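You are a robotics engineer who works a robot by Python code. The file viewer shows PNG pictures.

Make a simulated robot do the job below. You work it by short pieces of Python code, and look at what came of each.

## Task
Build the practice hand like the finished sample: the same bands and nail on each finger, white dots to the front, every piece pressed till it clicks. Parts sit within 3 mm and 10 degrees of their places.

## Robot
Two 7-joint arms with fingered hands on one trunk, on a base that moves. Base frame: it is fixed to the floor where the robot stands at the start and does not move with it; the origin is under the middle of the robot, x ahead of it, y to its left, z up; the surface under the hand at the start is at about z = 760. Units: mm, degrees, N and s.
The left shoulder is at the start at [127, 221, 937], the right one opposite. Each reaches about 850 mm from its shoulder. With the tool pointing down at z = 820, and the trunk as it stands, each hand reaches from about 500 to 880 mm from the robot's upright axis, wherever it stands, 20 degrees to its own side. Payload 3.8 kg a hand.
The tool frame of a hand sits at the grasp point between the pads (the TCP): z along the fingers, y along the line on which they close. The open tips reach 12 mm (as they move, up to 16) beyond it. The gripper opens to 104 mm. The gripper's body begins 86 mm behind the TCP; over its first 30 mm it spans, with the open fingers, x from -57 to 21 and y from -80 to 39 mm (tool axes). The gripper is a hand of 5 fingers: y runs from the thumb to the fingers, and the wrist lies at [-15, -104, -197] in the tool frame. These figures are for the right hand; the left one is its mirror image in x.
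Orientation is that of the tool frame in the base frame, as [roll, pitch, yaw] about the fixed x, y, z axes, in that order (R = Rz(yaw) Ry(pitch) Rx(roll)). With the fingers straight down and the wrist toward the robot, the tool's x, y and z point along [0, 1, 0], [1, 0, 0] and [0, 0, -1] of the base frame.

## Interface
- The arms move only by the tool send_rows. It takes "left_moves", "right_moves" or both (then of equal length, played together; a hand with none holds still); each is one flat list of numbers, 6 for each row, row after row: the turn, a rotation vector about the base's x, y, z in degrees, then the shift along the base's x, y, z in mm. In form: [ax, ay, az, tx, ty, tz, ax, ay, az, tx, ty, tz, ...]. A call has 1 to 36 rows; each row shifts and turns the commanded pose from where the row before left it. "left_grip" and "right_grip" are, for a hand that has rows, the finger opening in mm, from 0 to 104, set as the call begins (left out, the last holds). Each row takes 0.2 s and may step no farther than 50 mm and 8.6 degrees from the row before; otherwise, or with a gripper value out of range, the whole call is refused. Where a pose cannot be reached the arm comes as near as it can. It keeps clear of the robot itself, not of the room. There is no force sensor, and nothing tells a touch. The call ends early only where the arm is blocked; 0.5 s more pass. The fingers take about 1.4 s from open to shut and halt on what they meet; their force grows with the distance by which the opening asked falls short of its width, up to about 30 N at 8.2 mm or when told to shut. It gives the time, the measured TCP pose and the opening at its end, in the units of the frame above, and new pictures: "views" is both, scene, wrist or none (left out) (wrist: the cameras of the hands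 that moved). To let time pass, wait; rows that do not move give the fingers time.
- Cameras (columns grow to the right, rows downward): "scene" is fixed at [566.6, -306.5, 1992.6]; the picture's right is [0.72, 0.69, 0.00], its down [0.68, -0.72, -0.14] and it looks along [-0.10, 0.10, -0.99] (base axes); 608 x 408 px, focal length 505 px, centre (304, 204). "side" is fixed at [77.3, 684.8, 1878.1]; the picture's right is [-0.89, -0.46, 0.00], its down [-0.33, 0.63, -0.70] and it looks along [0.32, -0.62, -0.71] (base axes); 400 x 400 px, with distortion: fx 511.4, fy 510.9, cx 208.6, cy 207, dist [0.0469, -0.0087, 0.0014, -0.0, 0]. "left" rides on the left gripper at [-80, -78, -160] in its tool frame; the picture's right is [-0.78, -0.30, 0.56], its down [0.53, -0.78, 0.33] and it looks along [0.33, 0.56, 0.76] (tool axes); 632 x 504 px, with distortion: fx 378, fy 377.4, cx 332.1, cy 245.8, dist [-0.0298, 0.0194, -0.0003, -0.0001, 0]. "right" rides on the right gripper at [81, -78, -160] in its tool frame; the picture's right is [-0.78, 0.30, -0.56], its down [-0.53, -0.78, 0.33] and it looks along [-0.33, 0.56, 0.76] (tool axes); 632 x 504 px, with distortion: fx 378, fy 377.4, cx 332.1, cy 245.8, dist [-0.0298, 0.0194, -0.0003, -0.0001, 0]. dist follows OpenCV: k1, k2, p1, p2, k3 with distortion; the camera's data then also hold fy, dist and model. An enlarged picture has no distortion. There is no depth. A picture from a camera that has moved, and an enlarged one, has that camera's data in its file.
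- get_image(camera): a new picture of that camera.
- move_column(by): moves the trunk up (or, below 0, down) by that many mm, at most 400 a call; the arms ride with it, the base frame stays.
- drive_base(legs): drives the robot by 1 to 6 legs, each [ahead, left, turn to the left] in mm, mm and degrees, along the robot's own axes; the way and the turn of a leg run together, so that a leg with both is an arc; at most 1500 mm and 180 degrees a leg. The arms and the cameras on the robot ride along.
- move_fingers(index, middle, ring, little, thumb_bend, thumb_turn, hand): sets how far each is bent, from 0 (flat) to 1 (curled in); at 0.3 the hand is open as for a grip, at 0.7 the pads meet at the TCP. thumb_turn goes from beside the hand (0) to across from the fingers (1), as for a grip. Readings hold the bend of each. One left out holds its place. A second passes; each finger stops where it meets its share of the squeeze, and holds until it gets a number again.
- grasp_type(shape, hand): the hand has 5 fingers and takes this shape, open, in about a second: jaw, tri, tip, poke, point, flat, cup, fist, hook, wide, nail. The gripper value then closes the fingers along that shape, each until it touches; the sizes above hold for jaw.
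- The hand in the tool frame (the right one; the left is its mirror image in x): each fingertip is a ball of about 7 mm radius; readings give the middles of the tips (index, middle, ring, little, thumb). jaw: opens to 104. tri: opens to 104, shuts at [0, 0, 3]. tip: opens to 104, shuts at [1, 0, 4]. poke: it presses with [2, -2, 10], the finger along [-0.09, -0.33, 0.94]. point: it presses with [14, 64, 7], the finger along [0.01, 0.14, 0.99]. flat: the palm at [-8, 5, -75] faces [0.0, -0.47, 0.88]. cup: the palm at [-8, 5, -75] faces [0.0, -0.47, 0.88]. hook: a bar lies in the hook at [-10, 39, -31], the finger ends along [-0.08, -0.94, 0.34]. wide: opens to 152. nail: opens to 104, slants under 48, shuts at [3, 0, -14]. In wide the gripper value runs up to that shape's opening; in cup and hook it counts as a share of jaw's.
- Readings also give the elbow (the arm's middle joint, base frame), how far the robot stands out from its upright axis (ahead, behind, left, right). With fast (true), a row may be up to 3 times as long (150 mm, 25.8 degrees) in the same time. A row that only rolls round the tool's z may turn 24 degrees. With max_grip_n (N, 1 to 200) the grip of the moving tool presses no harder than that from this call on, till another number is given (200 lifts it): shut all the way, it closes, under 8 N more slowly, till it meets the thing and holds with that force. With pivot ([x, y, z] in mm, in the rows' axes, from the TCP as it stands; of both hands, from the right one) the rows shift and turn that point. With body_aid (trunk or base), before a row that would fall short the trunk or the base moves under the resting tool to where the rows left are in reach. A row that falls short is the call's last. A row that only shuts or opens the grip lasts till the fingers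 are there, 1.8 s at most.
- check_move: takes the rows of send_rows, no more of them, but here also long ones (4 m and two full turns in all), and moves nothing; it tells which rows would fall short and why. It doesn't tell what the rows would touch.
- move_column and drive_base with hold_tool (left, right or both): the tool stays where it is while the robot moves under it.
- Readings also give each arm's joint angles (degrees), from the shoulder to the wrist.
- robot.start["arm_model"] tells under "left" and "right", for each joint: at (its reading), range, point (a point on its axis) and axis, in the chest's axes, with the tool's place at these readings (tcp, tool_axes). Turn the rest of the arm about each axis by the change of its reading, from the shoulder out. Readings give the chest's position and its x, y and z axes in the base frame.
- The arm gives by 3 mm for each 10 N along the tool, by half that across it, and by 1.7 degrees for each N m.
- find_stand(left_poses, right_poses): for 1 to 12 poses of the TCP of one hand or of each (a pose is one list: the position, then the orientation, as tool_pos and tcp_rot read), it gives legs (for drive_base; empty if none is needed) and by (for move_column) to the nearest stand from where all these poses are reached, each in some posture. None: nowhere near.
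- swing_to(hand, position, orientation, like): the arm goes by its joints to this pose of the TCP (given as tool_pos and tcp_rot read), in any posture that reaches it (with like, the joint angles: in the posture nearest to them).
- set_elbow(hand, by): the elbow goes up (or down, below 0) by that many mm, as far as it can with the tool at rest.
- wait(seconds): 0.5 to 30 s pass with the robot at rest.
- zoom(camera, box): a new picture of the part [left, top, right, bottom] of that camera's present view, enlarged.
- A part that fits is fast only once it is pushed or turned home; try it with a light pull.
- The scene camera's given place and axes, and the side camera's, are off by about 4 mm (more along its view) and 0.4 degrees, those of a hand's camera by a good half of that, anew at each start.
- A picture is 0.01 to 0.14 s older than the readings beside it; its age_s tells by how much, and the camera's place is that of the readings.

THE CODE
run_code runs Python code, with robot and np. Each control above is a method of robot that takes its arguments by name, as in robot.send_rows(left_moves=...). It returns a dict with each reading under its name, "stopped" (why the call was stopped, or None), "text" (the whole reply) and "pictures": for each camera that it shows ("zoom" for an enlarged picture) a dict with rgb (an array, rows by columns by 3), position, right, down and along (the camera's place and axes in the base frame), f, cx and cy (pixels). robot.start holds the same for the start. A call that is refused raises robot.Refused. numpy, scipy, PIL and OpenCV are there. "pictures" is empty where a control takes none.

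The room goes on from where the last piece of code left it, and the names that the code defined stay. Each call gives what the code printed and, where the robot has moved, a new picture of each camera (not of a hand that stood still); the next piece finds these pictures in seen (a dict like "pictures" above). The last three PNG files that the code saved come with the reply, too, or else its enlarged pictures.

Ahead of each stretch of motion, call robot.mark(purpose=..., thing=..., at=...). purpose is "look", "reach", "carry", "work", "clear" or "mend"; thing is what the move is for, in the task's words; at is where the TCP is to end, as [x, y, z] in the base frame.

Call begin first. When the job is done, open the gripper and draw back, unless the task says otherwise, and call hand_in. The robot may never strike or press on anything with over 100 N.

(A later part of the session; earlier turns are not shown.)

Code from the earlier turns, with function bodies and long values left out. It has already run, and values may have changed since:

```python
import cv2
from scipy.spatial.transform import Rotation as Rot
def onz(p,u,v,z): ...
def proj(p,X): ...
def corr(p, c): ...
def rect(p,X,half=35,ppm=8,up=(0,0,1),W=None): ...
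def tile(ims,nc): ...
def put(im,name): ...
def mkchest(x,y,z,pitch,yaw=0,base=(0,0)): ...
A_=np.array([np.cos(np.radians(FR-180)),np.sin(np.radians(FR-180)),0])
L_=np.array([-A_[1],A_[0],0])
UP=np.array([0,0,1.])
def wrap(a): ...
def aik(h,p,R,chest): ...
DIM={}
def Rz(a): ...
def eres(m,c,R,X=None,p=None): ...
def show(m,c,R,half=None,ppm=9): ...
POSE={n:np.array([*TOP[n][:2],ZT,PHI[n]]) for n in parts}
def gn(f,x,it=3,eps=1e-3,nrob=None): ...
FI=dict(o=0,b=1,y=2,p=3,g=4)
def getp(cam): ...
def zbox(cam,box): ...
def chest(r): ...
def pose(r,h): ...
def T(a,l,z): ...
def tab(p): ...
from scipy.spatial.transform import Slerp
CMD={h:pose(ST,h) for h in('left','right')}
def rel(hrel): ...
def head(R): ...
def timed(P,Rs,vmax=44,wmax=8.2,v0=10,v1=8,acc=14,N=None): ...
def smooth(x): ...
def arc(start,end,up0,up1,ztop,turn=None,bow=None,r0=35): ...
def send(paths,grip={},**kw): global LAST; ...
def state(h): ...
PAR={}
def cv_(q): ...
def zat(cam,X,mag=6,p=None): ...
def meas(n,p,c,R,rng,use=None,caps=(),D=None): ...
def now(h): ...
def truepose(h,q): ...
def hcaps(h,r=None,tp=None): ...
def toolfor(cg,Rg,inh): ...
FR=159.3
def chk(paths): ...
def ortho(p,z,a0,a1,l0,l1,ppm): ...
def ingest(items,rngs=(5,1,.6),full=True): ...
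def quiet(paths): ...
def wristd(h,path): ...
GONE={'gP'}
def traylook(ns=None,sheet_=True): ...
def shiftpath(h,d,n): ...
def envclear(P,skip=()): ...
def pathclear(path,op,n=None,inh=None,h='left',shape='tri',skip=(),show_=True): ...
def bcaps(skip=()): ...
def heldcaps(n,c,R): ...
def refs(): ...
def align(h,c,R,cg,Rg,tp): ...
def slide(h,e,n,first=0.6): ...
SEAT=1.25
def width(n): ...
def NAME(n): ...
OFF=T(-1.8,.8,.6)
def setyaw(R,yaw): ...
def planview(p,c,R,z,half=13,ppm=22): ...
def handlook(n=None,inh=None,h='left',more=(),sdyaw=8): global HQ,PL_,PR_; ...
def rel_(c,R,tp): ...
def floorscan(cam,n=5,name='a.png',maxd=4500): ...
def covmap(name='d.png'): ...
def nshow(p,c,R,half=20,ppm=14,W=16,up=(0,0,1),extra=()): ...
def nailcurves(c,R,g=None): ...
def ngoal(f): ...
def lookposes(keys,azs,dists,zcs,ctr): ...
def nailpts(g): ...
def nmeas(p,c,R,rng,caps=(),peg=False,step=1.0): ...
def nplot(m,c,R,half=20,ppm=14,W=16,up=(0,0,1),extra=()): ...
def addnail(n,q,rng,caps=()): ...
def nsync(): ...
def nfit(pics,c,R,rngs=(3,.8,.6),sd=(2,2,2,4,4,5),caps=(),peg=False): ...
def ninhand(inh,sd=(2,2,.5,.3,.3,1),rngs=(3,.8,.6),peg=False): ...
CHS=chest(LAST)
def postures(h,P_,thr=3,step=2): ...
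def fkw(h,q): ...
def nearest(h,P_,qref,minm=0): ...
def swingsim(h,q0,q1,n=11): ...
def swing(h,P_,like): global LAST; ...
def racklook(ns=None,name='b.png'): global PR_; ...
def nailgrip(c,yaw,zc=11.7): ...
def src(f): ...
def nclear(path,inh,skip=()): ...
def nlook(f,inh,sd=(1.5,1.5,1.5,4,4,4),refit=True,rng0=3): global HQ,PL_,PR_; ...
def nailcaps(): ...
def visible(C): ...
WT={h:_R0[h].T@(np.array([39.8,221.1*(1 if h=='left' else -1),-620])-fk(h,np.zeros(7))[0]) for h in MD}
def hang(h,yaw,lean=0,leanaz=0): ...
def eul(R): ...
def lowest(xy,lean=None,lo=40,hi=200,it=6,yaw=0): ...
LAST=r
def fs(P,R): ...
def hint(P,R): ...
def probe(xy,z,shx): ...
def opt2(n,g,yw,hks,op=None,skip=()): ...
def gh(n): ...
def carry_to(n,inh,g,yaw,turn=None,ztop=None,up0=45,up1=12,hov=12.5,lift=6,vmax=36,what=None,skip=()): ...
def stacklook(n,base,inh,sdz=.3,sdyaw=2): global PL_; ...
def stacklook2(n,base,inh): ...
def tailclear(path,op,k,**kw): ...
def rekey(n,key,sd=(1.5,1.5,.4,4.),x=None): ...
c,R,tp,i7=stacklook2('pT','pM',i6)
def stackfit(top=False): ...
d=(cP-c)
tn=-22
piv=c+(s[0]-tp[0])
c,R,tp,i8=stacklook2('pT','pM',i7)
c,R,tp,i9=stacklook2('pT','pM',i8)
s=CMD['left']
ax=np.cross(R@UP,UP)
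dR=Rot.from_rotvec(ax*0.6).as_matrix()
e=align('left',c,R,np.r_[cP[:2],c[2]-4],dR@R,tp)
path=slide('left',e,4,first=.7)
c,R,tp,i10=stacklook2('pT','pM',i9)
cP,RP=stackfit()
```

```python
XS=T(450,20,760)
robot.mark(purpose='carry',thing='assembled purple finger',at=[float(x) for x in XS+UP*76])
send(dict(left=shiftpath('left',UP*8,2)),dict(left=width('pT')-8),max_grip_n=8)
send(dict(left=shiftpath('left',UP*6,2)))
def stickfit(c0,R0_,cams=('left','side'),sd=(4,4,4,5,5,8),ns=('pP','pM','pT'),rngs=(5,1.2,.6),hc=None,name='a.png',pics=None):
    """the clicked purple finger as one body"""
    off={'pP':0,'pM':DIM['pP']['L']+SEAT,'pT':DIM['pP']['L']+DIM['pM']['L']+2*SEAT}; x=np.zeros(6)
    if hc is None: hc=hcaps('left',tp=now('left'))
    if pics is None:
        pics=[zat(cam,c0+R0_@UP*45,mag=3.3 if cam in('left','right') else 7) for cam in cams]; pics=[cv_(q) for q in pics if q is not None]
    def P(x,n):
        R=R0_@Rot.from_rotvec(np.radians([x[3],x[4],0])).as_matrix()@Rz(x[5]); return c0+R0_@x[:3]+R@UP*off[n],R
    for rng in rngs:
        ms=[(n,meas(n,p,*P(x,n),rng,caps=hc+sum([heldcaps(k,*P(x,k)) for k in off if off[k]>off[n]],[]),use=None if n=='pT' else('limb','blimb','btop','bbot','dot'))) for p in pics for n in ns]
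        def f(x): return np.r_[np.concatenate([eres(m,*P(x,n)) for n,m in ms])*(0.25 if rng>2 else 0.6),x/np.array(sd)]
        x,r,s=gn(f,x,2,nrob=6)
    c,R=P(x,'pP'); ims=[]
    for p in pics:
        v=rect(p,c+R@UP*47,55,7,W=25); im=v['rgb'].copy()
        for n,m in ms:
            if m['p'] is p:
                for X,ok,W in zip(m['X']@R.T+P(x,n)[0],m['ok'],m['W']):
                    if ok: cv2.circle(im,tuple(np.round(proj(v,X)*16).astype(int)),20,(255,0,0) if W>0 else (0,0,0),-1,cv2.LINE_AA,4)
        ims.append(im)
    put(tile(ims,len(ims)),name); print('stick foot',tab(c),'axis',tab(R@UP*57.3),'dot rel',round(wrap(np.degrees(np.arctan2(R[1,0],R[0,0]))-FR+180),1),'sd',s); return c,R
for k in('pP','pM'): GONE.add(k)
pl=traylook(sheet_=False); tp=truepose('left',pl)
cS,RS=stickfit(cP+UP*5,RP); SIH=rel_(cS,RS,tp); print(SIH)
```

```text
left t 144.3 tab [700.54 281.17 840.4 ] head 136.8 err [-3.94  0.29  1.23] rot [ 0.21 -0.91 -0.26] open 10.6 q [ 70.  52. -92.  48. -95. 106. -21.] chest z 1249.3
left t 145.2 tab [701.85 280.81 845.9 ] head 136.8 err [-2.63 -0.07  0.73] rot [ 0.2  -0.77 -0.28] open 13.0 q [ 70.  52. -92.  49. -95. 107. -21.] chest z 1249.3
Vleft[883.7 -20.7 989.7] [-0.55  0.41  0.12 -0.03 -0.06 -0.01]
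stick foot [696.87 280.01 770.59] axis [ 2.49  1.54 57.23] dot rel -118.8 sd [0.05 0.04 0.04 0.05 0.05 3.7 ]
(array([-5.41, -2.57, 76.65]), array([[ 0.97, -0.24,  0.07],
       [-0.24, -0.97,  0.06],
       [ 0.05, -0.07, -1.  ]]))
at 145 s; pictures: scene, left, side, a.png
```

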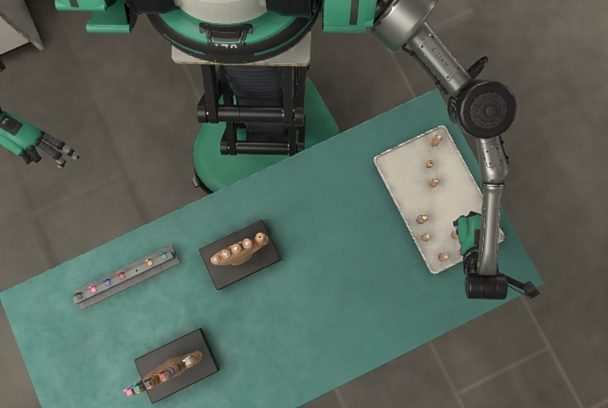

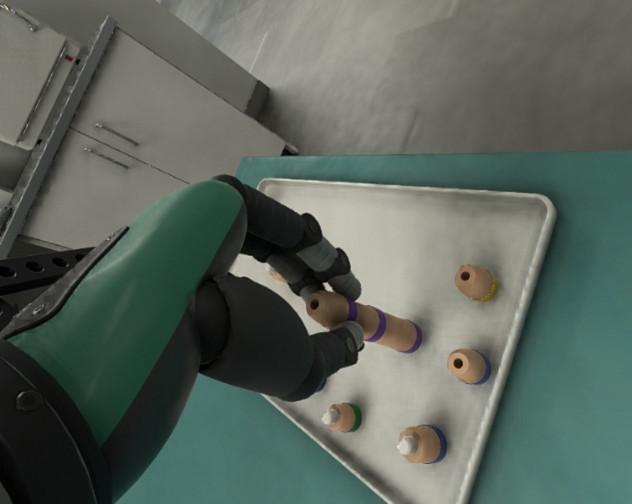

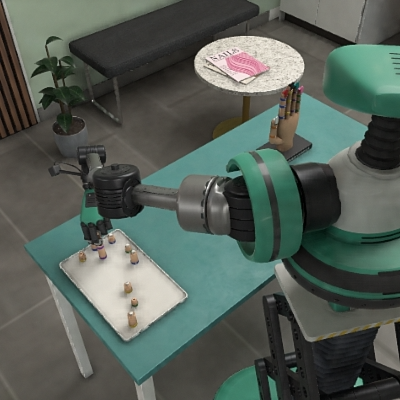

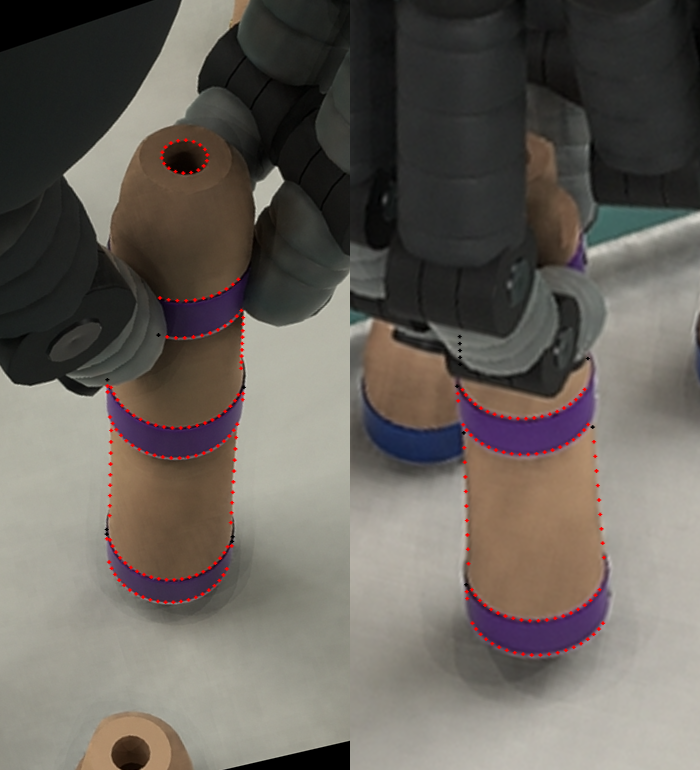

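```python
def stickclear(path,inh,skip=(),h='left'):
    o=[]; pp=[CMD[h]]+list(path); X=np.array([[*(inh[0]+inh[1]@[0,0,z]),10.3] for z in range(9,90,8)])
    for a,b_ in zip(pp[:-1],pp[1:]):
        for t in(.33,.67,1): o.append(envclear(np.c_[X[:,:3]@b_[1].T+a[0]+(b_[0]-a[0])*t,X[:,3]],skip))
    j=int(np.argmin([x[0] for x in o])); print('stick clearance %.1f to %s at row %d of %d'%(*o[j],j//3,len(path))); return o[j][0]
SIH=(SIH[0],tp[1].T@setyaw(RS,POSE['pP'][3]))
hv=toolfor(XS+UP*9,Rz(FR-180),SIH); hv=(hv[0]-OFF,hv[1]); t=wrap(head(hv[1])-head(CMD['left'][1])); print(t)
for b_ in(0,30,60):
    path=timed(*arc(CMD['left'],hv,45,15,930,turn=t,bow=b_*A_),v0=8,vmax=30,acc=8,wmax=7); d=wristd('left',path); tx=quiet(dict(left=path)); print(b_,len(path),d.min(),d.max(),tx.split('\n')[0])
    if tx.startswith('every') and d.min()>295: break
cl=min(pathclear(path,14),stickclear(path,SIH))
if tx.startswith('every') and cl>6:
    send(dict(left=path),max_grip_n=7)
    tp=now('left'); cS,RS=stickfit(tp[0]+tp[1]@SIH[0],tp[1]@SIH[1],cams=('left','scene','side'),sd=(4,4,1.5,5,5,3))
```

```text
126.8920750899407
0 23 302.0561144182514 592.1601590118638 every row is in reach
hand clearance 53.9 to bT at row 0 of 23; 
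stick clearance -3.4 to rim at row 22 of 23
at 145 s; pictures: scene, side
```

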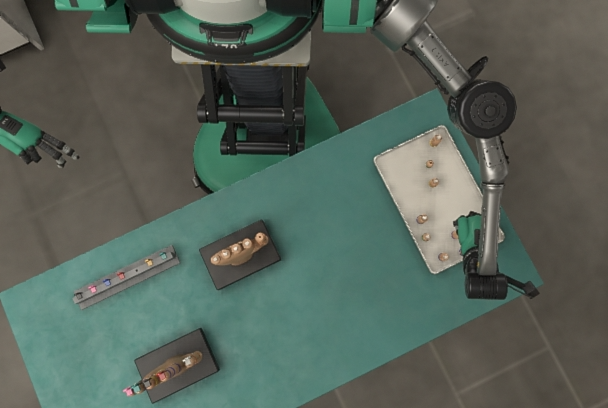

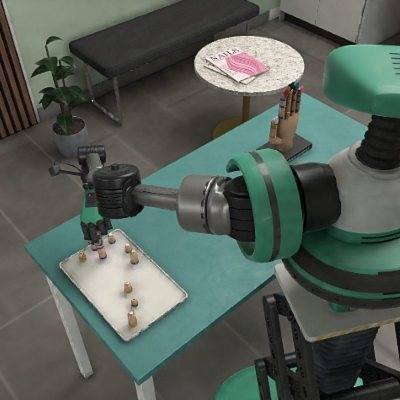

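```python
def drim(P):
    a=P[:,:3]@A_; l=P[:,:3]@L_; da=np.abs(a-601)-156.5; dl=np.abs(l-288)-97.5
    d=np.where((da>0)|(dl>0),np.hypot(np.maximum(da,0),np.maximum(dl,0)),-np.maximum(da,dl))-2
    return (np.hypot(np.maximum(d,0),np.maximum(P[:,2]-773,0))-P[:,3]).min()
XS=T(470,10,760); hv=toolfor(XS+UP*9,Rz(FR-180),SIH); hv=(hv[0]-OFF,hv[1])
path=timed(*arc(CMD['left'],hv,45,15,925,turn=t),v0=8,vmax=30,acc=8,wmax=7); d=wristd('left',path); tx=quiet(dict(left=path)); print(len(path),d.min(),d.max(),tx.split('\n')[0])
cl=min(pathclear(path,14),stickclear(path,SIH))
if tx.startswith('every') and cl>6:
    send(dict(left=path),max_grip_n=7)
    tp=now('left'); cS,RS=stickfit(tp[0]+tp[1]@SIH[0],tp[1]@SIH[1],cams=('left','scene','side'),sd=(4,4,1.5,5,5,3))
```

```text
23 319.56772207424393 592.1725642779696 every row is in reach
hand clearance 53.9 to bT at row 0 of 23; 
stick clearance 23.0 to bT at row 0 of 23
left t 150.3 tab [469.5   11.07 846.3 ] head -96.7 err [-2.71 -0.08  1.04] rot [ 0.5   0.93 -0.63] open 11.7 q [  56.   78.  -93.  128. -111.   26.  159.] chest z 1248.9
stick foot [471.79   6.91 768.71] axis [-1.07  1.7  57.26] dot rel 2.2 sd [0.1  0.1  0.24 0.06 0.05 2.62]
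at 150 s; pictures: scene, left, side, a.png
```

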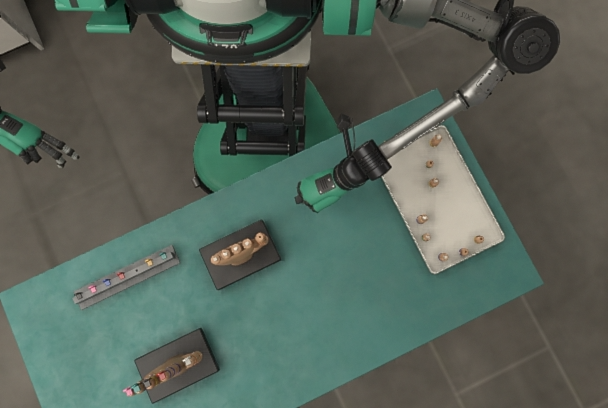

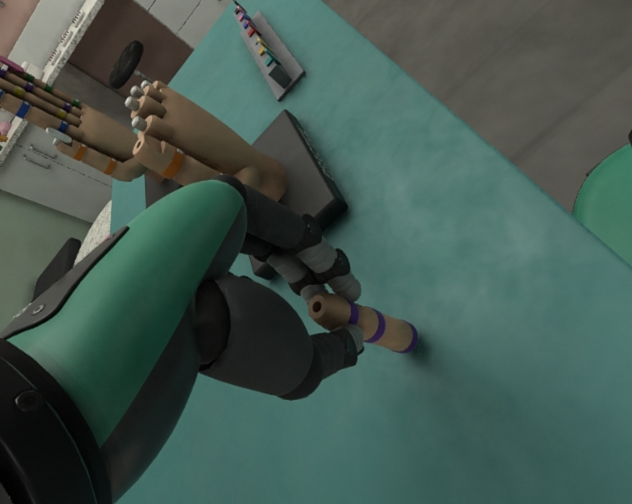

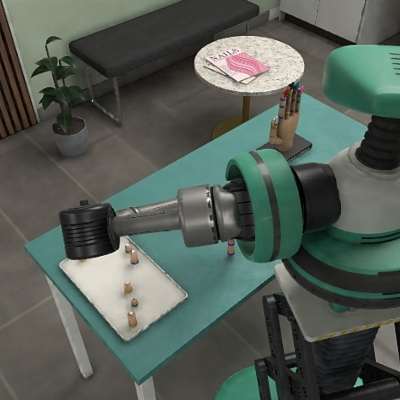

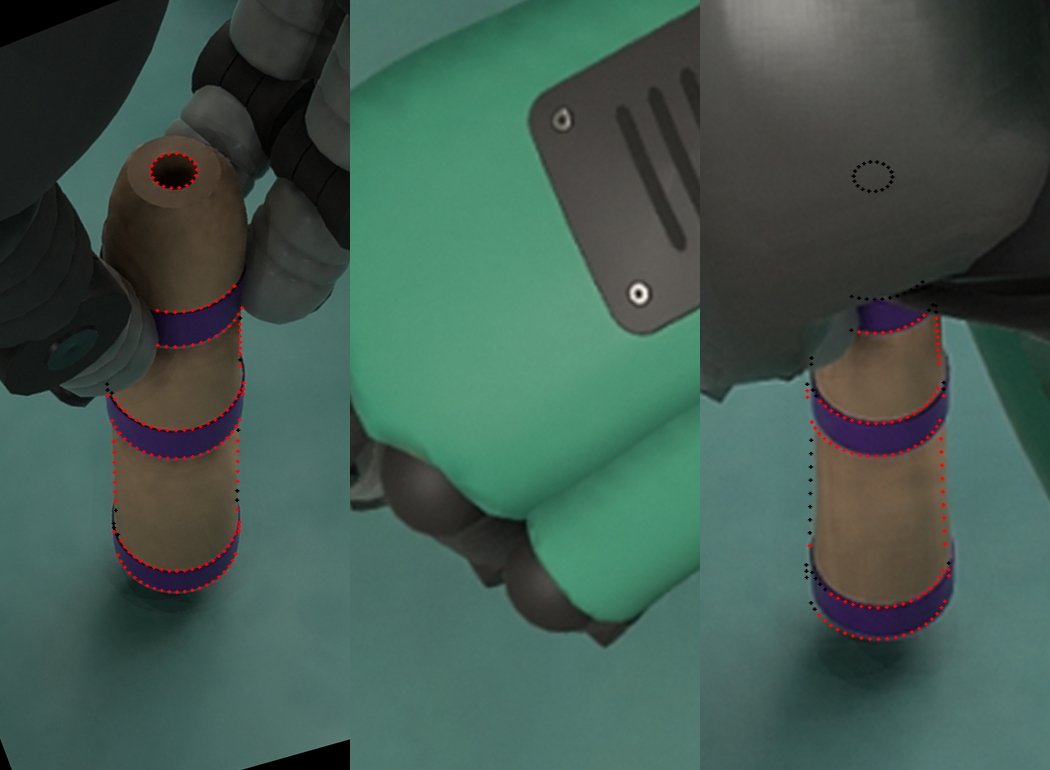

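```python
tp=now('left'); ax=np.cross(RS@UP,UP); dR=Rot.from_rotvec(ax).as_matrix()
e=align('left',cS,RS,np.r_[cS[:2],758.6],dR@RS,tp); path=slide('left',e,5,first=.5); assert chk(dict(left=path)); send(dict(left=path))
cS,RS=stickfit(np.r_[cS[:2],760],dR@RS,cams=('left','side'),sd=(2,2,1.5,3,3,1))
```

```text
left t 151.6 tab [470.92   8.72 836.5 ] head -96.2 err [-2.76 -0.1   1.25] rot [ 0.47  0.5  -0.15] open 11.3 q [  56.   76.  -93.  126. -111.   28.  160.] chest z 1248.9
stick foot [472.28   9.36 762.5 ] axis [-1.51 -1.21 57.27] dot rel 1.7 sd [0.09 0.09 0.22 0.06 0.05 0.99]
at 152 s; pictures: scene, left, side, a.png
```

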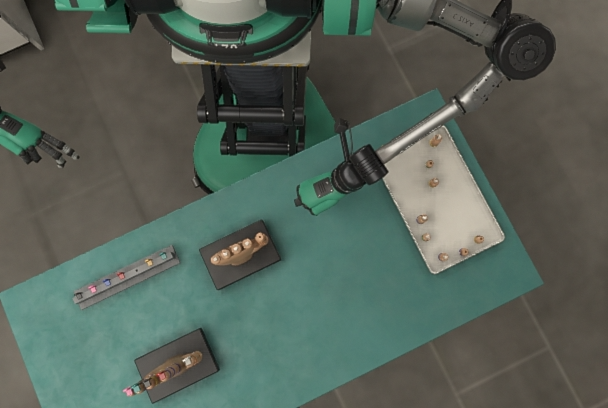

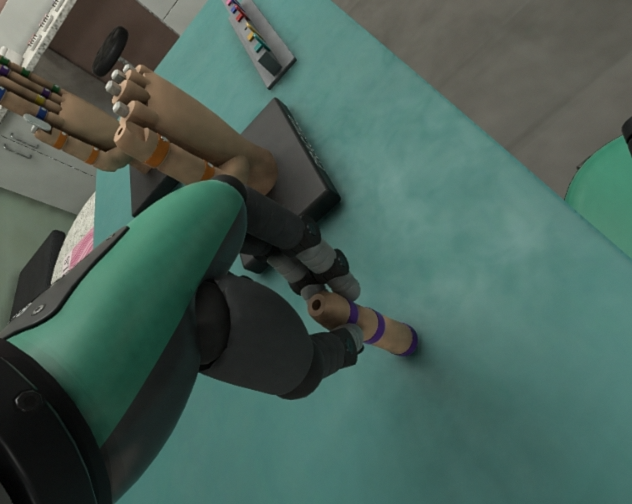

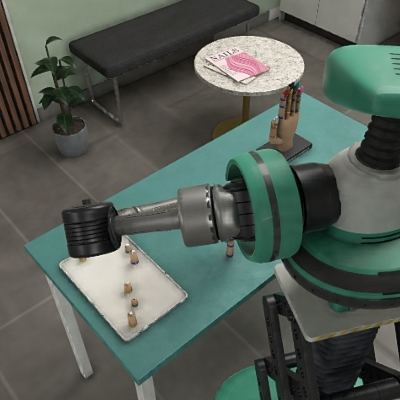

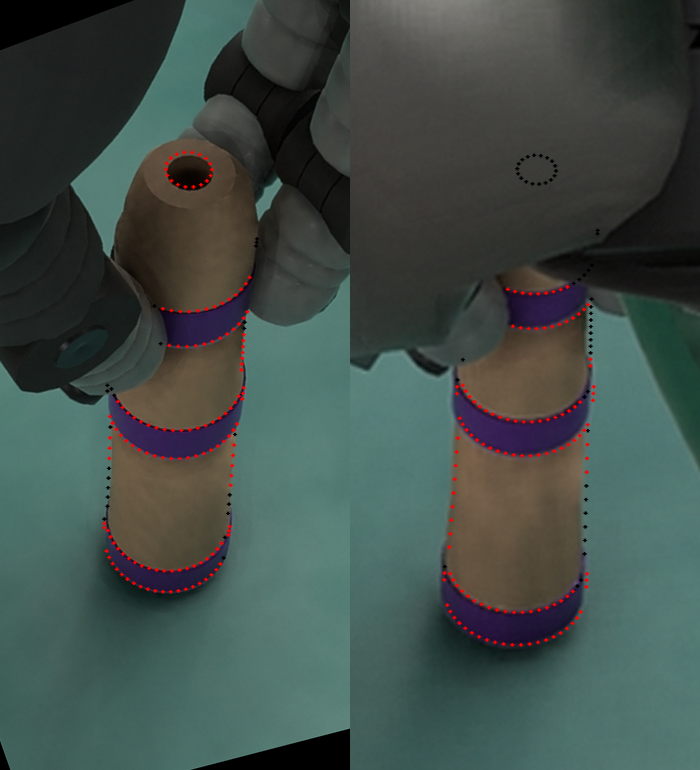

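```python
def refview(cam,extra=()):
    p=getp(cam); hc=hcaps(cam,tp=now(cam))+list(extra)
    it=[(k,zat(cam,POSE[k][:3]+UP*(DIM[k]['L']*.5+3),p=p,mag=5.5),hc+nailcaps()+bcaps((k,'k%d'%FI[k[0]]) if k[0]!='k' else (k,))) for k in refs()+[k for k in('oP',) if k not in refs()]]
    ms=ingest(it,rngs=(5,1,.6),full=False); put(tile([show(m,POSE[m['n']][:3],Rz(POSE[m['n']][3]),26,5) for m in ms],6),'b.png'); tp=truepose(cam,p); print('true-cmd',tab(tp[0]-CMD[cam][0])); return tp
tp=refview('left')
cS,RS=stickfit(cS,RS,cams=('left','side'),sd=(2,2,3,3,3,1),rngs=(3,1,.6,.5))
q=zat('left',cS,mag=6); put(rect(cv_(q),cS,20,16)['rgb'],'c.png')
```

```text
Vleft[403.8 -47.6 991.7] [-0.38  0.3  -1.21  0.03 -0.06  0.03]
true-cmd [-2.02 -0.31  3.28]
stick foot [473.21   8.89 760.89] axis [-1.19 -1.52 57.27] dot rel 1.6 sd [0.08 0.09 0.2  0.05 0.05 0.98]
at 152 s; pictures: b.png, a.png, c.png
```

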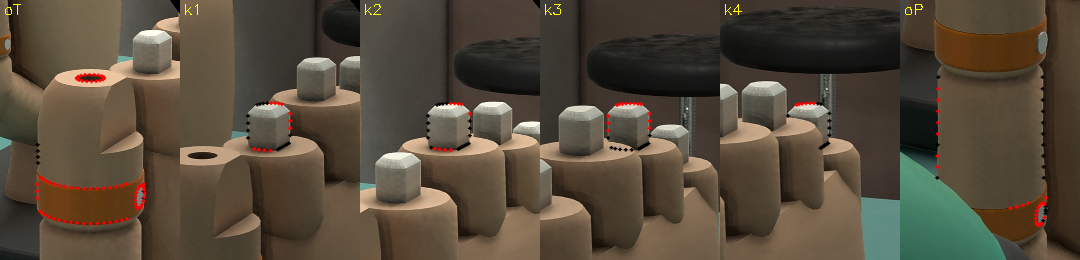

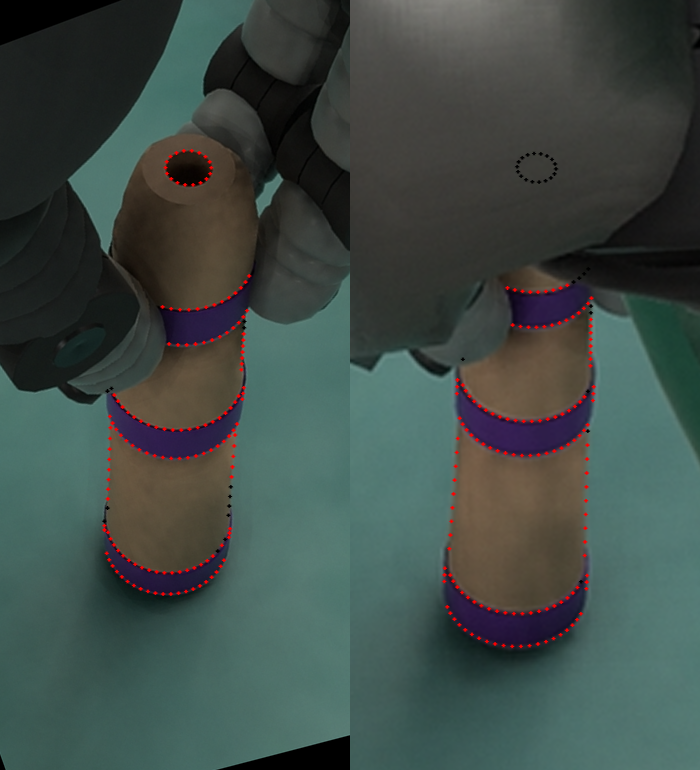

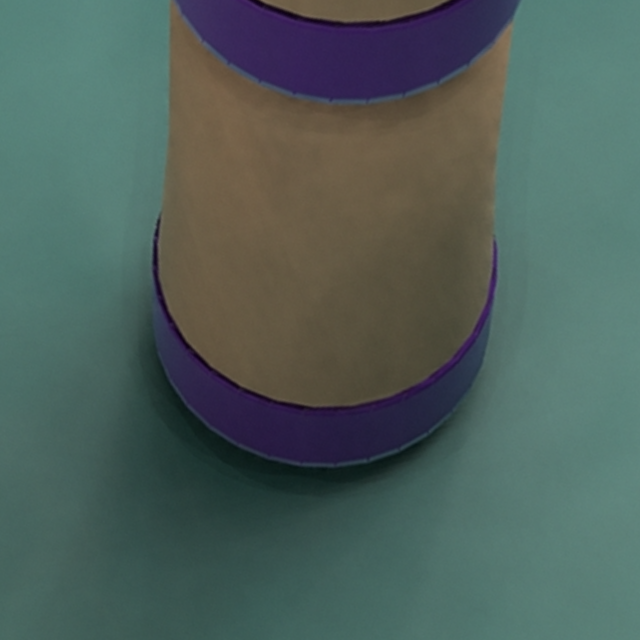

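```python
robot.mark(purpose='clear',thing='assembled purple finger',at=[float(x) for x in CMD['left'][0]+UP*50])
send(dict(left=shiftpath('left',UP*1.2,1)),dict(left=28),max_grip_n=7)
print(LAST['left_opening'],LAST['left_fingertips'])
cS,RS=stickfit(cS,RS,cams=('left','side'),sd=(2,2,1,3,3,1),rngs=(3,1,.6,.5))
def frame(n,p):
    n=np.array(n,float)/np.linalg.norm(n); p=np.array(p,float); p=p-n*(p@n); p/=np.linalg.norm(p); return np.c_[p,np.cross(n,p),n]
def pinchR(n,p,az,down=(0,0,-1)):
    """tool orientation that takes the tool vector n to down and p to the azimuth az (base frame)"""
    return frame(down,Rz(az)@[1,0,0])@frame(n,p).T
def robotpose(r=None):
    x,y,h=(r or LAST)['robot x, y, heading']; return np.array([x,y,0.]),h
b,hb=robotpose(); Rb=Rz(hb)
nF=np.array([.06,.62,.78]); pF=np.array([23,23*.78,-23*.62]); tipF=np.array([0.5,84,-13.])
# at the pick the pinch line lies at base azimuth 3 degrees with the robot heading 27.3
Rr=Rb@Rz(-27.3)@pinchR(nF,pF,3); print(head(Rz(27.3)@Rb.T@Rr))
TR=(b+Rb@[215,-350,520]-Rr@tipF,Rr); TL=(b+Rb@[480,300,960],rel(-60))
pl_=timed(*arc(CMD['left'],TL,45,0,960)); pr_=timed(*arc(CMD['right'],TR,0,0,0)); N=max(len(pl_),len(pr_))
pr_=[(CMD['right'][0]+(TR[0]-CMD['right'][0])*t,Slerp([0,1],Rot.from_matrix([CMD['right'][1],Rr]))(t).as_matrix()) for t in smooth(np.arange(1,N+1)/N)]
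pl_=timed(*arc(CMD['left'],TL,45,0,960),N=N); print(N,tab(TR[0]),tab(TL[0]),quiet(dict(left=pl_,right=pr_)))
print(wristd('left',pl_).round(),wristd('right',pr_).round()); postures('right',TR,step=6)
```

```text
left t 152.2 tab [471.75   8.5  838.9 ] head -96.1 err [-1.93 -0.32  2.45] rot [ 0.57  0.48 -0.14] open 12.1 q [  56.   76.  -93.  126. -111.   28.  160.] chest z 1248.8
12.1 [[-9.8, 13.5, 3.8], [8.6, 13.2, 4.7], [25.5, -4.5, -64.3], [36.7, -6.3, -70.1], [0.5, -13.5, 3.4]]
stick foot [474.21   7.29 758.91] axis [ 0.05 -0.21 57.3 ] dot rel 1.7 sd [0.08 0.09 0.2  0.05 0.05 0.98]
-24.08707892169292
21 [ 165.82 -320.51  562.05] [686.84  65.17 960.  ] every row is in reach
left fingertips at the last pose, as now bent (base frame): [[657.0, -202.0, 957.0], [675.0, -199.0, 957.0], [688.0, -171.0, 1023.0], [698.0, -168.0, 1028.0], [660.0, -161.0, 958.0]]
right fingertips at the last pose, as now bent (base frame): [[11.0, -439.0, 521.0], [8.0, -395.0, 525.0], [9.0, -375.0, 612.0], [-2.0, -372.0, 618.0], [50.0, -343.0, 572.0]]
[337. 332. 325. 317. 307. 301. 302. 306. 313. 322. 331. 341. 353. 364. 374. 384. 392. 400. 407. 412. 415.] [433. 429. 424. 418. 411. 405. 401. 399. 399. 403. 410. 420. 432. 446. 460. 474. 486. 497. 505. 510. 512.]
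0 0 [-19.   6.   8.  80.  10. -63.  59.] elbow [ -48. -191.  973.] m 19.0
0 240 [  51.   46. -132.   80.   47.  -23.  144.] elbow [  86. -439. 1093.] m 15.0
0 270 [ 22.  53. -87.  80.  45. -37. 119.] elbow [   1. -418. 1065.] m 53.0
0 300 [ -6.  44. -44.  80.  36. -49.  98.] elbow [ -58. -359. 1029.] m 50.0
0 330 [-18.  27. -14.  80.  24. -58.  79.] elbow [ -76. -275.  995.] m 38.0
1 240 [  51.   46. -132.   80. -133.   23.  -36.] elbow [  86. -439. 1093.] m 15.0
1 270 [  22.   53.  -87.   80. -135.   37.  -61.] elbow [   1. -418. 1065.] m 29.0
1 300 [  -6.   44.  -44.   80. -144.   49.  -82.] elbow [ -58. -359. 1029.] m 20.0
1 330 [ -18.   27.  -14.   80. -156.   58. -101.] elbow [ -76. -275.  995.] m 8.0
at 153 s; pictures: scene, left, side, a.png
```

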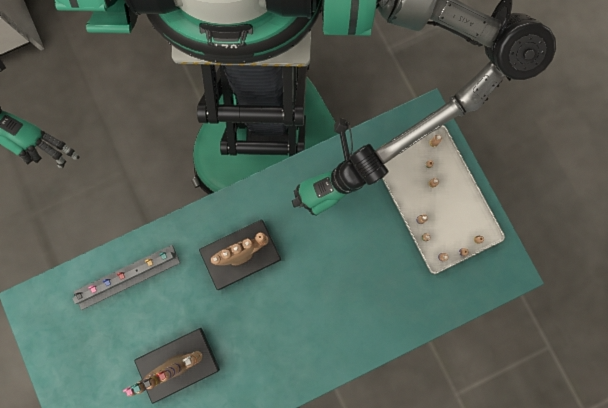

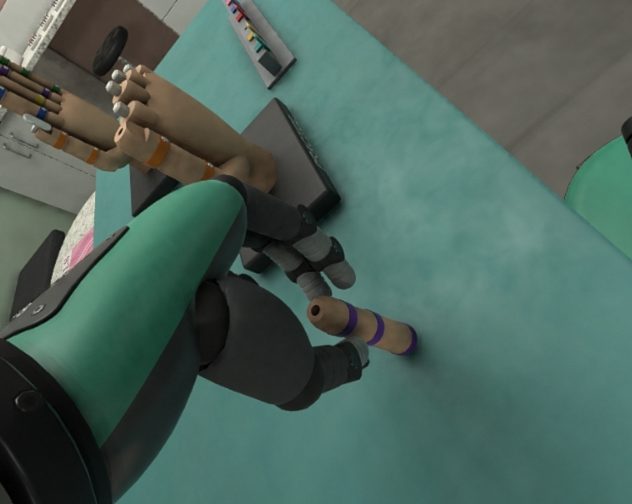

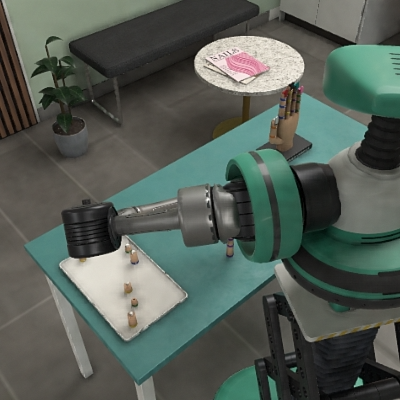

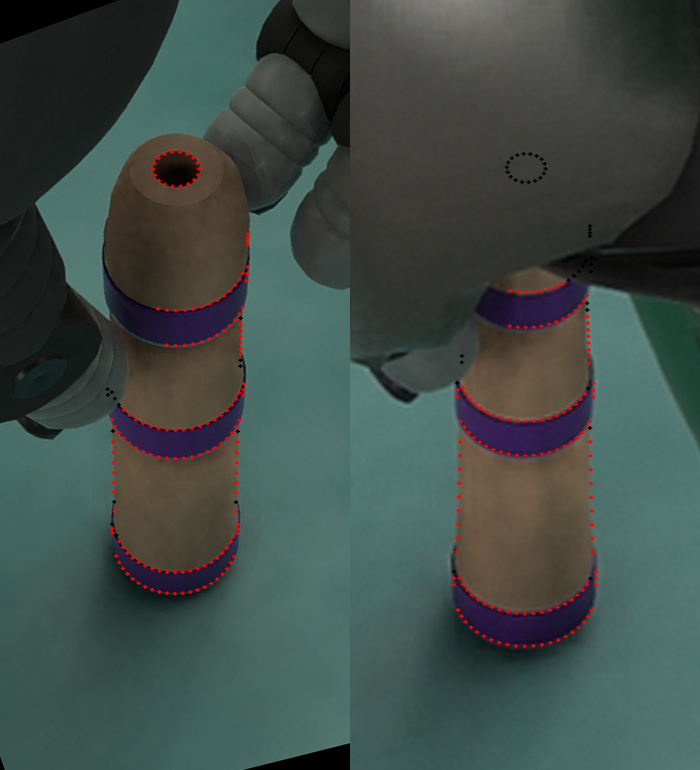

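```python
STICK=(T(473.5,8.4,760.6),FR-180+1.7)
robot.mark(purpose='mend',thing='green base piece on the floor',at=[float(x) for x in F_gP])
r=send(dict(left=pl_,right=pr_),max_grip_n=14)
print(r['right_bend'],r['right_fingertips'],r['stands out'])
```

```text
Traceback (most recent call last):
  File "code151", line 4, in <module>
    r=send(dict(left=pl_,right=pr_),max_grip_n=14)
  File "code29", line 6, in send
    r=robot.send_rows(**a,**kw); LAST=r
Refused: row 7 steps farther than a row can; nothing moved
at 153 s; pictures: scene, side
```

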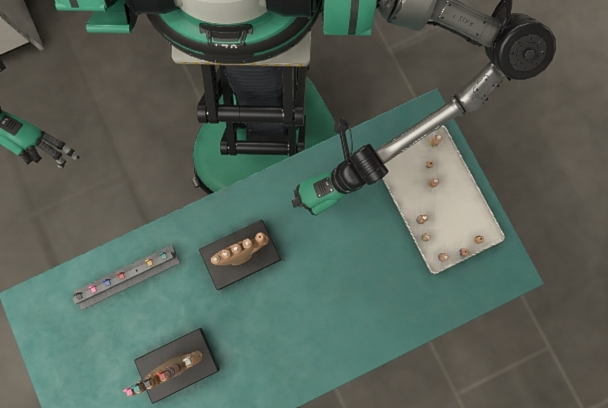

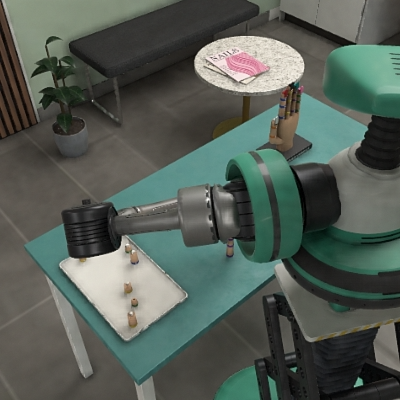

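```python
def straight(h,e,N=None,**kw):
    s=CMD[h]; t=np.linspace(0,1,60); return timed(s[0]+t[:,None]*(e[0]-s[0]),Slerp([0,1],Rot.from_matrix([s[1],e[1]]))(t).as_matrix(),N=N,**kw)
pr_=straight('right',TR); N=max(len(pr_),len(timed(*arc(CMD['left'],TL,45,0,960)))); pr_=straight('right',TR,N); pl_=timed(*arc(CMD['left'],TL,45,0,960),N=N); print(N)
assert chk(dict(left=pl_,right=pr_))
r=send(dict(left=pl_,right=pr_),max_grip_n=14)
print(r['right_bend'],r['right_fingertips'],r['stands out'])
```

```text
21
left t 159.3 tab [683.78  65.53 962.3 ] head -60.4 err [-3.06  0.36  2.3 ] rot [-0.    0.81 -0.4 ] open 28.0 q [  25.   71.  -27.  108. -102.   56.  171.] chest z 1248.8
right t 159.3 tab [ 165.26 -320.79  561.7 ] head -99.1 err [-0.56 -0.28 -0.35] rot [-0.27  0.08  0.07] open 105.0 q [  42.   51. -117.   82.   46.  -29.  134.] chest z 1248.8
[0.0, 0.2, 0.95, 0.96, 0.6, 1.0] [[12.0, 96.1, -24.4], [-10.4, 75.9, 1.3], [-25.0, -7.3, -55.5], [-35.6, -7.6, -62.0], [-0.1, -19.9, 3.1]] [534.0, 358.0, 566.0, 507.0]
at 159 s; pictures: scene, right, left, side
```

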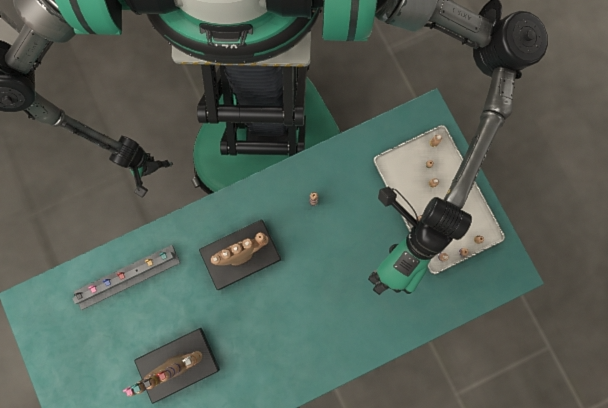

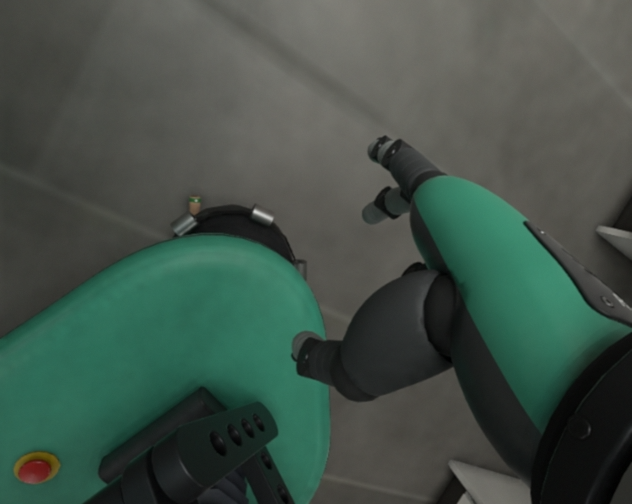

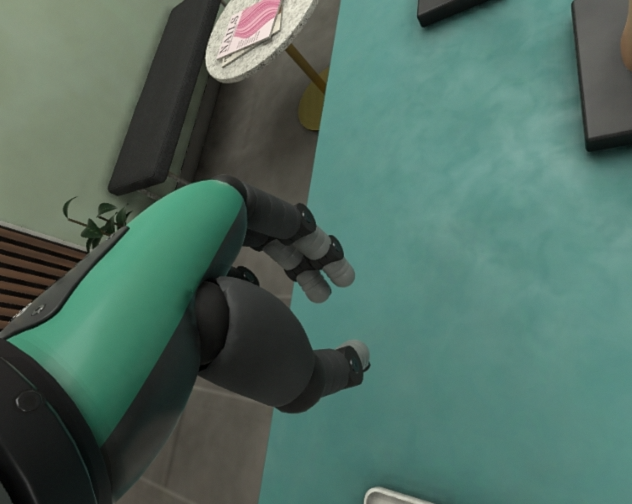

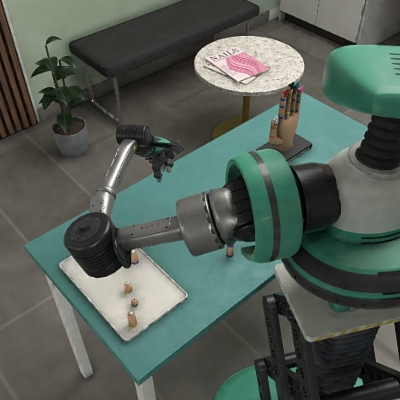

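```python
pr=getp('right'); pc=corr(pr,PAR['right']); q=zbox('right',[150,172,250,252]); qc=corr(q,PAR['right']); put(q['rgb'],'a.png')
X=onz(pc,195,205,9.3); print(tab(X),X)
o=ortho(qc,9.3,X@A_-60,X@A_+60,X@L_-60,X@L_+60,6); put(o if isinstance(o,np.ndarray) else o['rgb'],'b.png'); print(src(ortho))
```

```text
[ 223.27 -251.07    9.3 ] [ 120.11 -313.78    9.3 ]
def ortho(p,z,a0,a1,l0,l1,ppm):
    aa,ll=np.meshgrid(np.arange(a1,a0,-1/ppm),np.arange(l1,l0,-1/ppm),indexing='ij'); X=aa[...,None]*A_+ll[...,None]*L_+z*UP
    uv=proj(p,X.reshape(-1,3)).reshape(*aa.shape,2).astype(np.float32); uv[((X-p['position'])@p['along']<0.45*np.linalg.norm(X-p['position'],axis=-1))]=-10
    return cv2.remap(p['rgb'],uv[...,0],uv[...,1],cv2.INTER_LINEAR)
at 159 s; pictures: a.png, b.png
```

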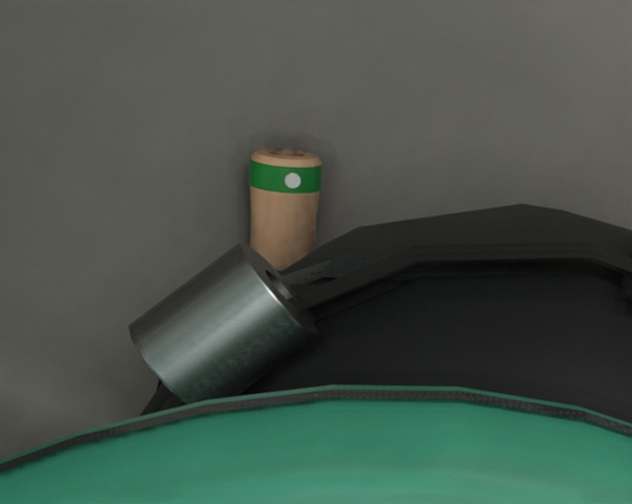

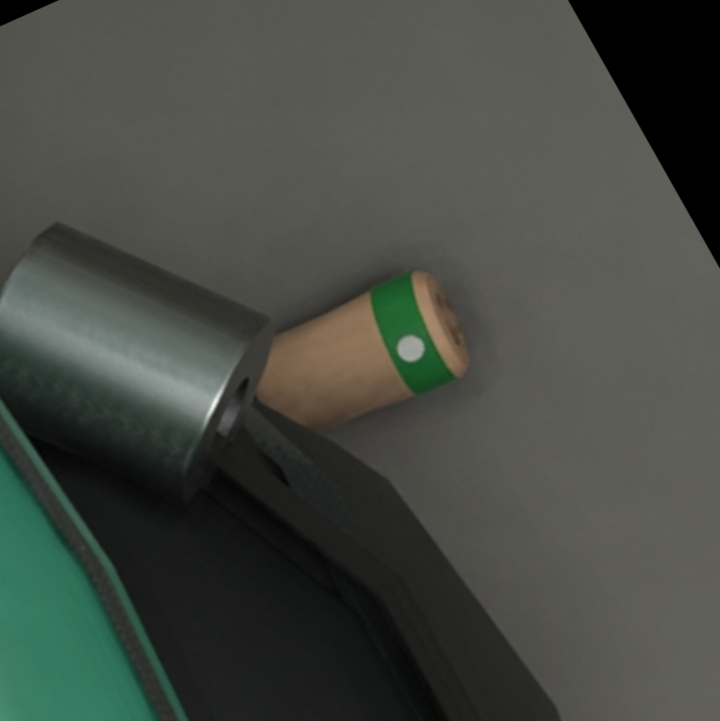

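```python
GPF=T(223.3,-249.6,9.3); GPAZ=91.0
def leg(p0,h0,p1,h1):
    th=np.radians(wrap(h1-h0)); d=(Rz(h0).T@(p1-p0))[:2]
    V=np.eye(2) if abs(th)<1e-6 else np.array([[np.sin(th),-(1-np.cos(th))],[1-np.cos(th),np.sin(th)]])/th
    return [float(x) for x in np.linalg.solve(V,d)]+[float(np.degrees(th))]
def along(p0,h0,lg,n=10):
    out=[]
    for t in np.linspace(0,1,n+1)[1:]:
        th=np.radians(lg[2]*t); V=np.eye(2) if abs(th)<1e-6 else np.array([[np.sin(th),-(1-np.cos(th))],[1-np.cos(th),np.sin(th)]])/th
        out.append((p0+Rz(h0)@np.r_[V@np.array(lg[:2])*t,0],h0+lg[2]*t))
    return out
b,hb=robotpose(); h1=27.3; p1=GPF-Rz(h1)@[229,-340,9.3]; pm=b+Rz(106)@[110,0,0]
legs=[leg(b,hb,pm,hb),leg(pm,hb,p1,h1)]; print(legs,tab(p1))
relR=Rz(hb).T@(CMD['right'][0]-b); relL=Rz(hb).T@(CMD['left'][0]-b)
for p,h in along(b,hb,legs[0],2)+along(pm,hb,legs[1]):
    g_=Rz(h).T@(GPF-p); print(tab(p).round()[:2],round(h),'gP rel',g_[:2].round(),np.hypot(*g_[:2]).round(),'right',tab(p+Rz(h)@relR).round(),'left',tab(p+Rz(h)@relL).round(),'front corners a',[round((p+Rz(h)@[215,y,0])@A_) for y in(-215,215)])
```

```text
[[-98.61350734217847, 48.737830990659795, 0.0], [-311.56514525164306, -266.18990592621947, 75.0]] [-182.6  -192.28   -0.  ]
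[90. 60.] -48 gP rel [ 259. -215.] 337.0 right [ 133. -276.  562.] left [654. 109. 960.] front corners a [184, 379]
[ 57. 104.] -48 gP rel [ 308. -240.] 391.0 right [ 100. -232.  562.] left [621. 153. 960.] front corners a [151, 346]
[18. 92.] -40 gP rel [ 307. -253.] 398.0 right [ 105. -236.  562.] left [571. 214. 960.] front corners a [149, 293]
[-19.  75.] -33 gP rel [ 304. -267.] 405.0 right [ 109. -239.  562.] left [513. 268. 960.] front corners a [147, 236]
[-54.  53.] -25 gP rel [ 300. -280.] 410.0 right [ 115. -241.  562.] left [448. 314. 960.] front corners a [144, 178]
[-85.  27.] -18 gP rel [ 294. -292.] 414.0 right [ 120. -243.  562.] left [378. 351. 960.] front corners a [141, 118]
[-113.   -3.] -10 gP rel [ 286. -303.] 417.0 right [ 126. -244.  562.] left [304. 379. 960.] front corners a [138, 59]
[-137.  -37.] -3 gP rel [ 277. -314.] 418.0 right [ 131. -244.  562.] left [227. 397. 960.] front corners a [134, 1]
[-156.  -73.] 5 gP rel [ 266. -322.] 418.0 right [ 137. -244.  562.] left [148. 404. 960.] front corners a [131, -54]
[-170. -112.] 12 gP rel [ 255. -330.] 417.0 right [ 143. -243.  562.] left [ 69. 401. 960.] front corners a [128, -107]
[-179. -151.] 20 gP rel [ 242. -336.] 414.0 right [ 148. -241.  562.] left [ -9. 388. 960.] front corners a [124, -155]
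[-183. -192.] 27 gP rel [ 229. -340.] 410.0 right [ 153. -238.  562.] left [-84. 365. 960.] front corners a [121, -199]
at 159 s; pictures: none, as the robot has not moved
```

```python
def rebase(r):
    global LAST,b,hb,Rb,CHS
    LAST=r; b,hb=robotpose(r); Rb=Rz(hb); CHS=chest(r)
    for h in('left','right'): CMD[h]=pose(r,h)
    print('robot',tab(b).round(1),'rel heading',round(hb+180-FR,1),'chest',r['chest position'],r['chest axes'][0],r['trunk travel left (down, up)'],'stopped',r['stopped'])
    for h in('left','right'): state(h)
r=robot.drive_base(legs=legs); rebase(r)
```

```text
robot [-183.6 -196.8    0. ] rel heading 48.0 chest [-255.1, -124.6, 1249.2] [0.889, 0.455, -0.0517] [-320.0, 137.0] stopped None
left t 164.0 tab [-91.1  362.18 961.  ] head 14.8 err [0. 0. 0.] rot [0. 0. 0.] open 28.0 q [  25.   71.  -27.  108. -102.   56.  171.] chest z 1249.2
right t 164.0 tab [ 147.46 -238.9   561.7 ] head -24.1 err [0. 0. 0.] rot [0. 0. 0.] open 104.9 q [  43.   51. -117.   82.   47.  -29.  134.] chest z 1249.2
at 164 s; pictures: scene, right, left, side
```

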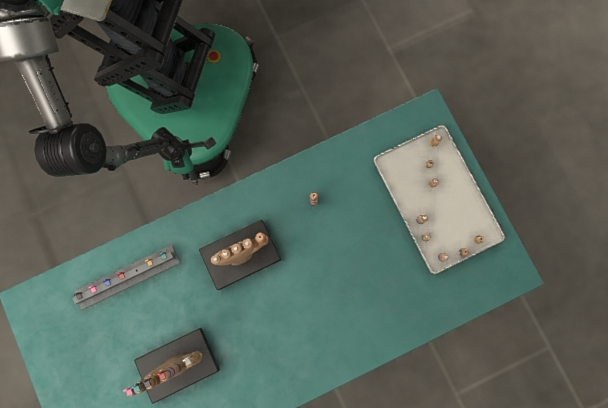

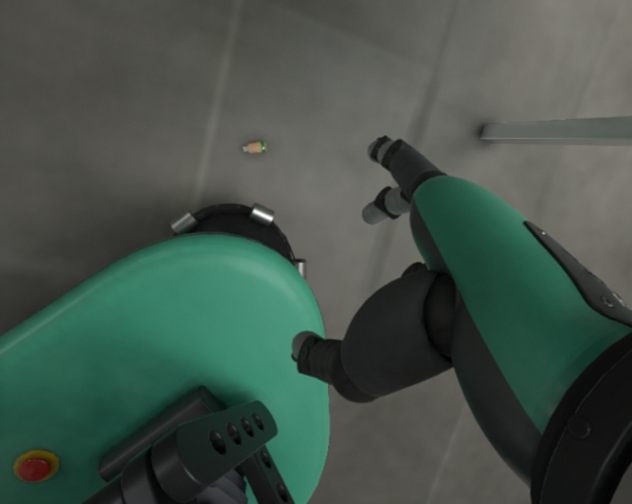

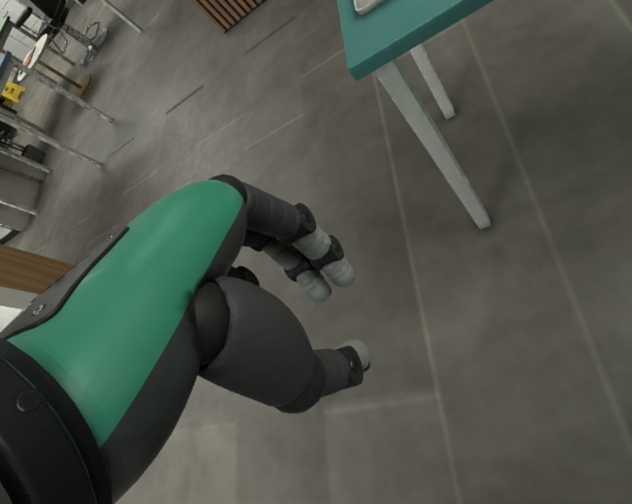

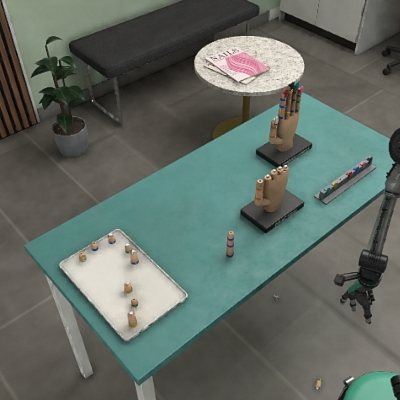

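```python
print('elbow',tab(np.array(LAST['right_elbow'])),tab(np.array(LAST['left_elbow'])))
def chestat(m):
    pt=24.5+(686-m)*0.08; return mkchest(-30.6+293*np.sin(np.radians(pt)),0,m+293*np.cos(np.radians(pt)),pt,hb,b[:2])
for dz,m in((0,956),(-90,956),(-250,796),(-410,636),(-320,636)):
    P_=(CMD['right'][0]+UP*dz,CMD['right'][1]); Q,E,Ec=aik('right',*P_,chestat(m)); print(dz,m,[(round(Q[0,i,2]),tab(E[i]).round().tolist()) for i in(48,52,56,62,0)])
# side camera: both parts
ims=[]
for X in(GPF,F_white): q=zat('side',X,mag=8); ims.append(q['rgb'])
put(tile(ims,2),'a.png'); QW_side=q
```

```text
elbow [ 234.34 -382.24 1082.4 ] [-487.61  201.23 1156.6 ]
0 956 [(-133, [245.0, -347.0, 1092.0]), (-104, [221.0, -402.0, 1074.0]), (-71, [181.0, -444.0, 1051.0]), (-32, [100.0, -472.0, 1014.0]), (9, [-34.0, -415.0, 968.0])]
-90 956 [(-125, [176.0, -318.0, 1015.0]), (-102, [164.0, -349.0, 1006.0]), (-78, [142.0, -373.0, 996.0]), (-44, [97.0, -391.0, 978.0]), (4, [22.0, -362.0, 956.0])]
-250 796 [(-128, [238.0, -302.0, 853.0]), (-103, [220.0, -346.0, 846.0]), (-76, [188.0, -381.0, 836.0]), (-39, [123.0, -407.0, 817.0]), (6, [14.0, -369.0, 789.0])]
-410 636 [(-133, [293.0, -285.0, 681.0]), (-105, [269.0, -341.0, 678.0]), (-73, [228.0, -385.0, 671.0]), (-34, [146.0, -419.0, 654.0]), (7, [9.0, -373.0, 623.0])]
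-320 636 [(-146, [335.0, -303.0, 751.0]), (-110, [303.0, -374.0, 745.0]), (-60, [249.0, -429.0, 733.0]), (-19, [142.0, -470.0, 707.0]), (11, [-31.0, -405.0, 659.0])]
at 164 s; pictures: a.png
```

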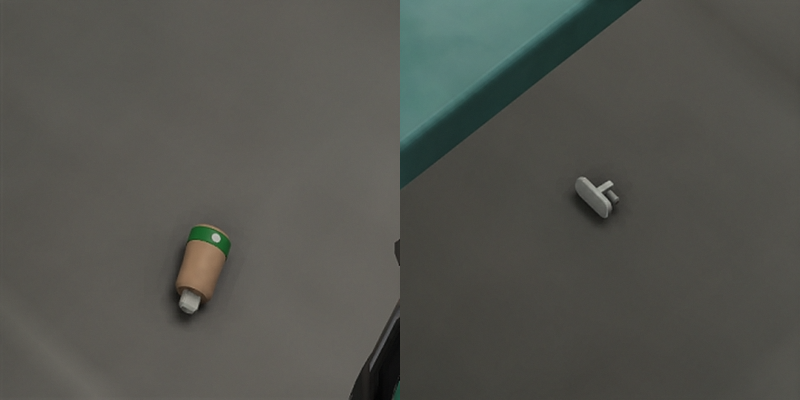

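```python
r=robot.move_fingers(thumb_bend=0.85,hand='right'); LAST=r
def fork(r=None):
    f=np.array((r or LAST)['right_fingertips']); return f[0],f[1]
fi,fm=fork(); mid=(fi+fm)/2; pF=(fi-fm)/np.linalg.norm(fi-fm); nF=mid-WT['right']; print(fi,fm,r['right_fingertips'][4],r['right_bend'])
Rr=pinchR(nF,pF,GPAZ-90); e=(np.r_[GPF[:2],425]-Rr@mid,Rr); path=straight('right',e); print(wristd('right',path).round()); assert chk(dict(right=path))
send(dict(right=path)); print(tab(np.array(LAST['right_elbow'])),LAST['right_bend'],LAST['right_fingertips'])
```

```text
[ 12.   96.1 -24.4] [-10.4  75.9   1.3] [5.6, 17.0, -10.3] [0.0, 0.2, 0.95, 0.96, 0.83, 1.0]
[523. 548. 575. 594. 605.]
right t 166.5 tab [ 156.76 -231.54  479.5 ] head -16.4 err [-0.55  0.31  1.02] rot [0.05 0.26 0.16] open 64.3 q [  29.   31. -106.   39.  104.  -24.   63.] chest z 1249.2
[ 163.99 -331.   1003.6 ] [0.0, 0.2, 0.95, 0.96, 0.83, 1.0] [[12.0, 96.1, -24.4], [-10.4, 75.9, 1.3], [-25.0, -7.3, -55.5], [-35.6, -7.6, -62.0], [5.6, 17.0, -10.3]]
at 166 s; pictures: scene, right, side
```

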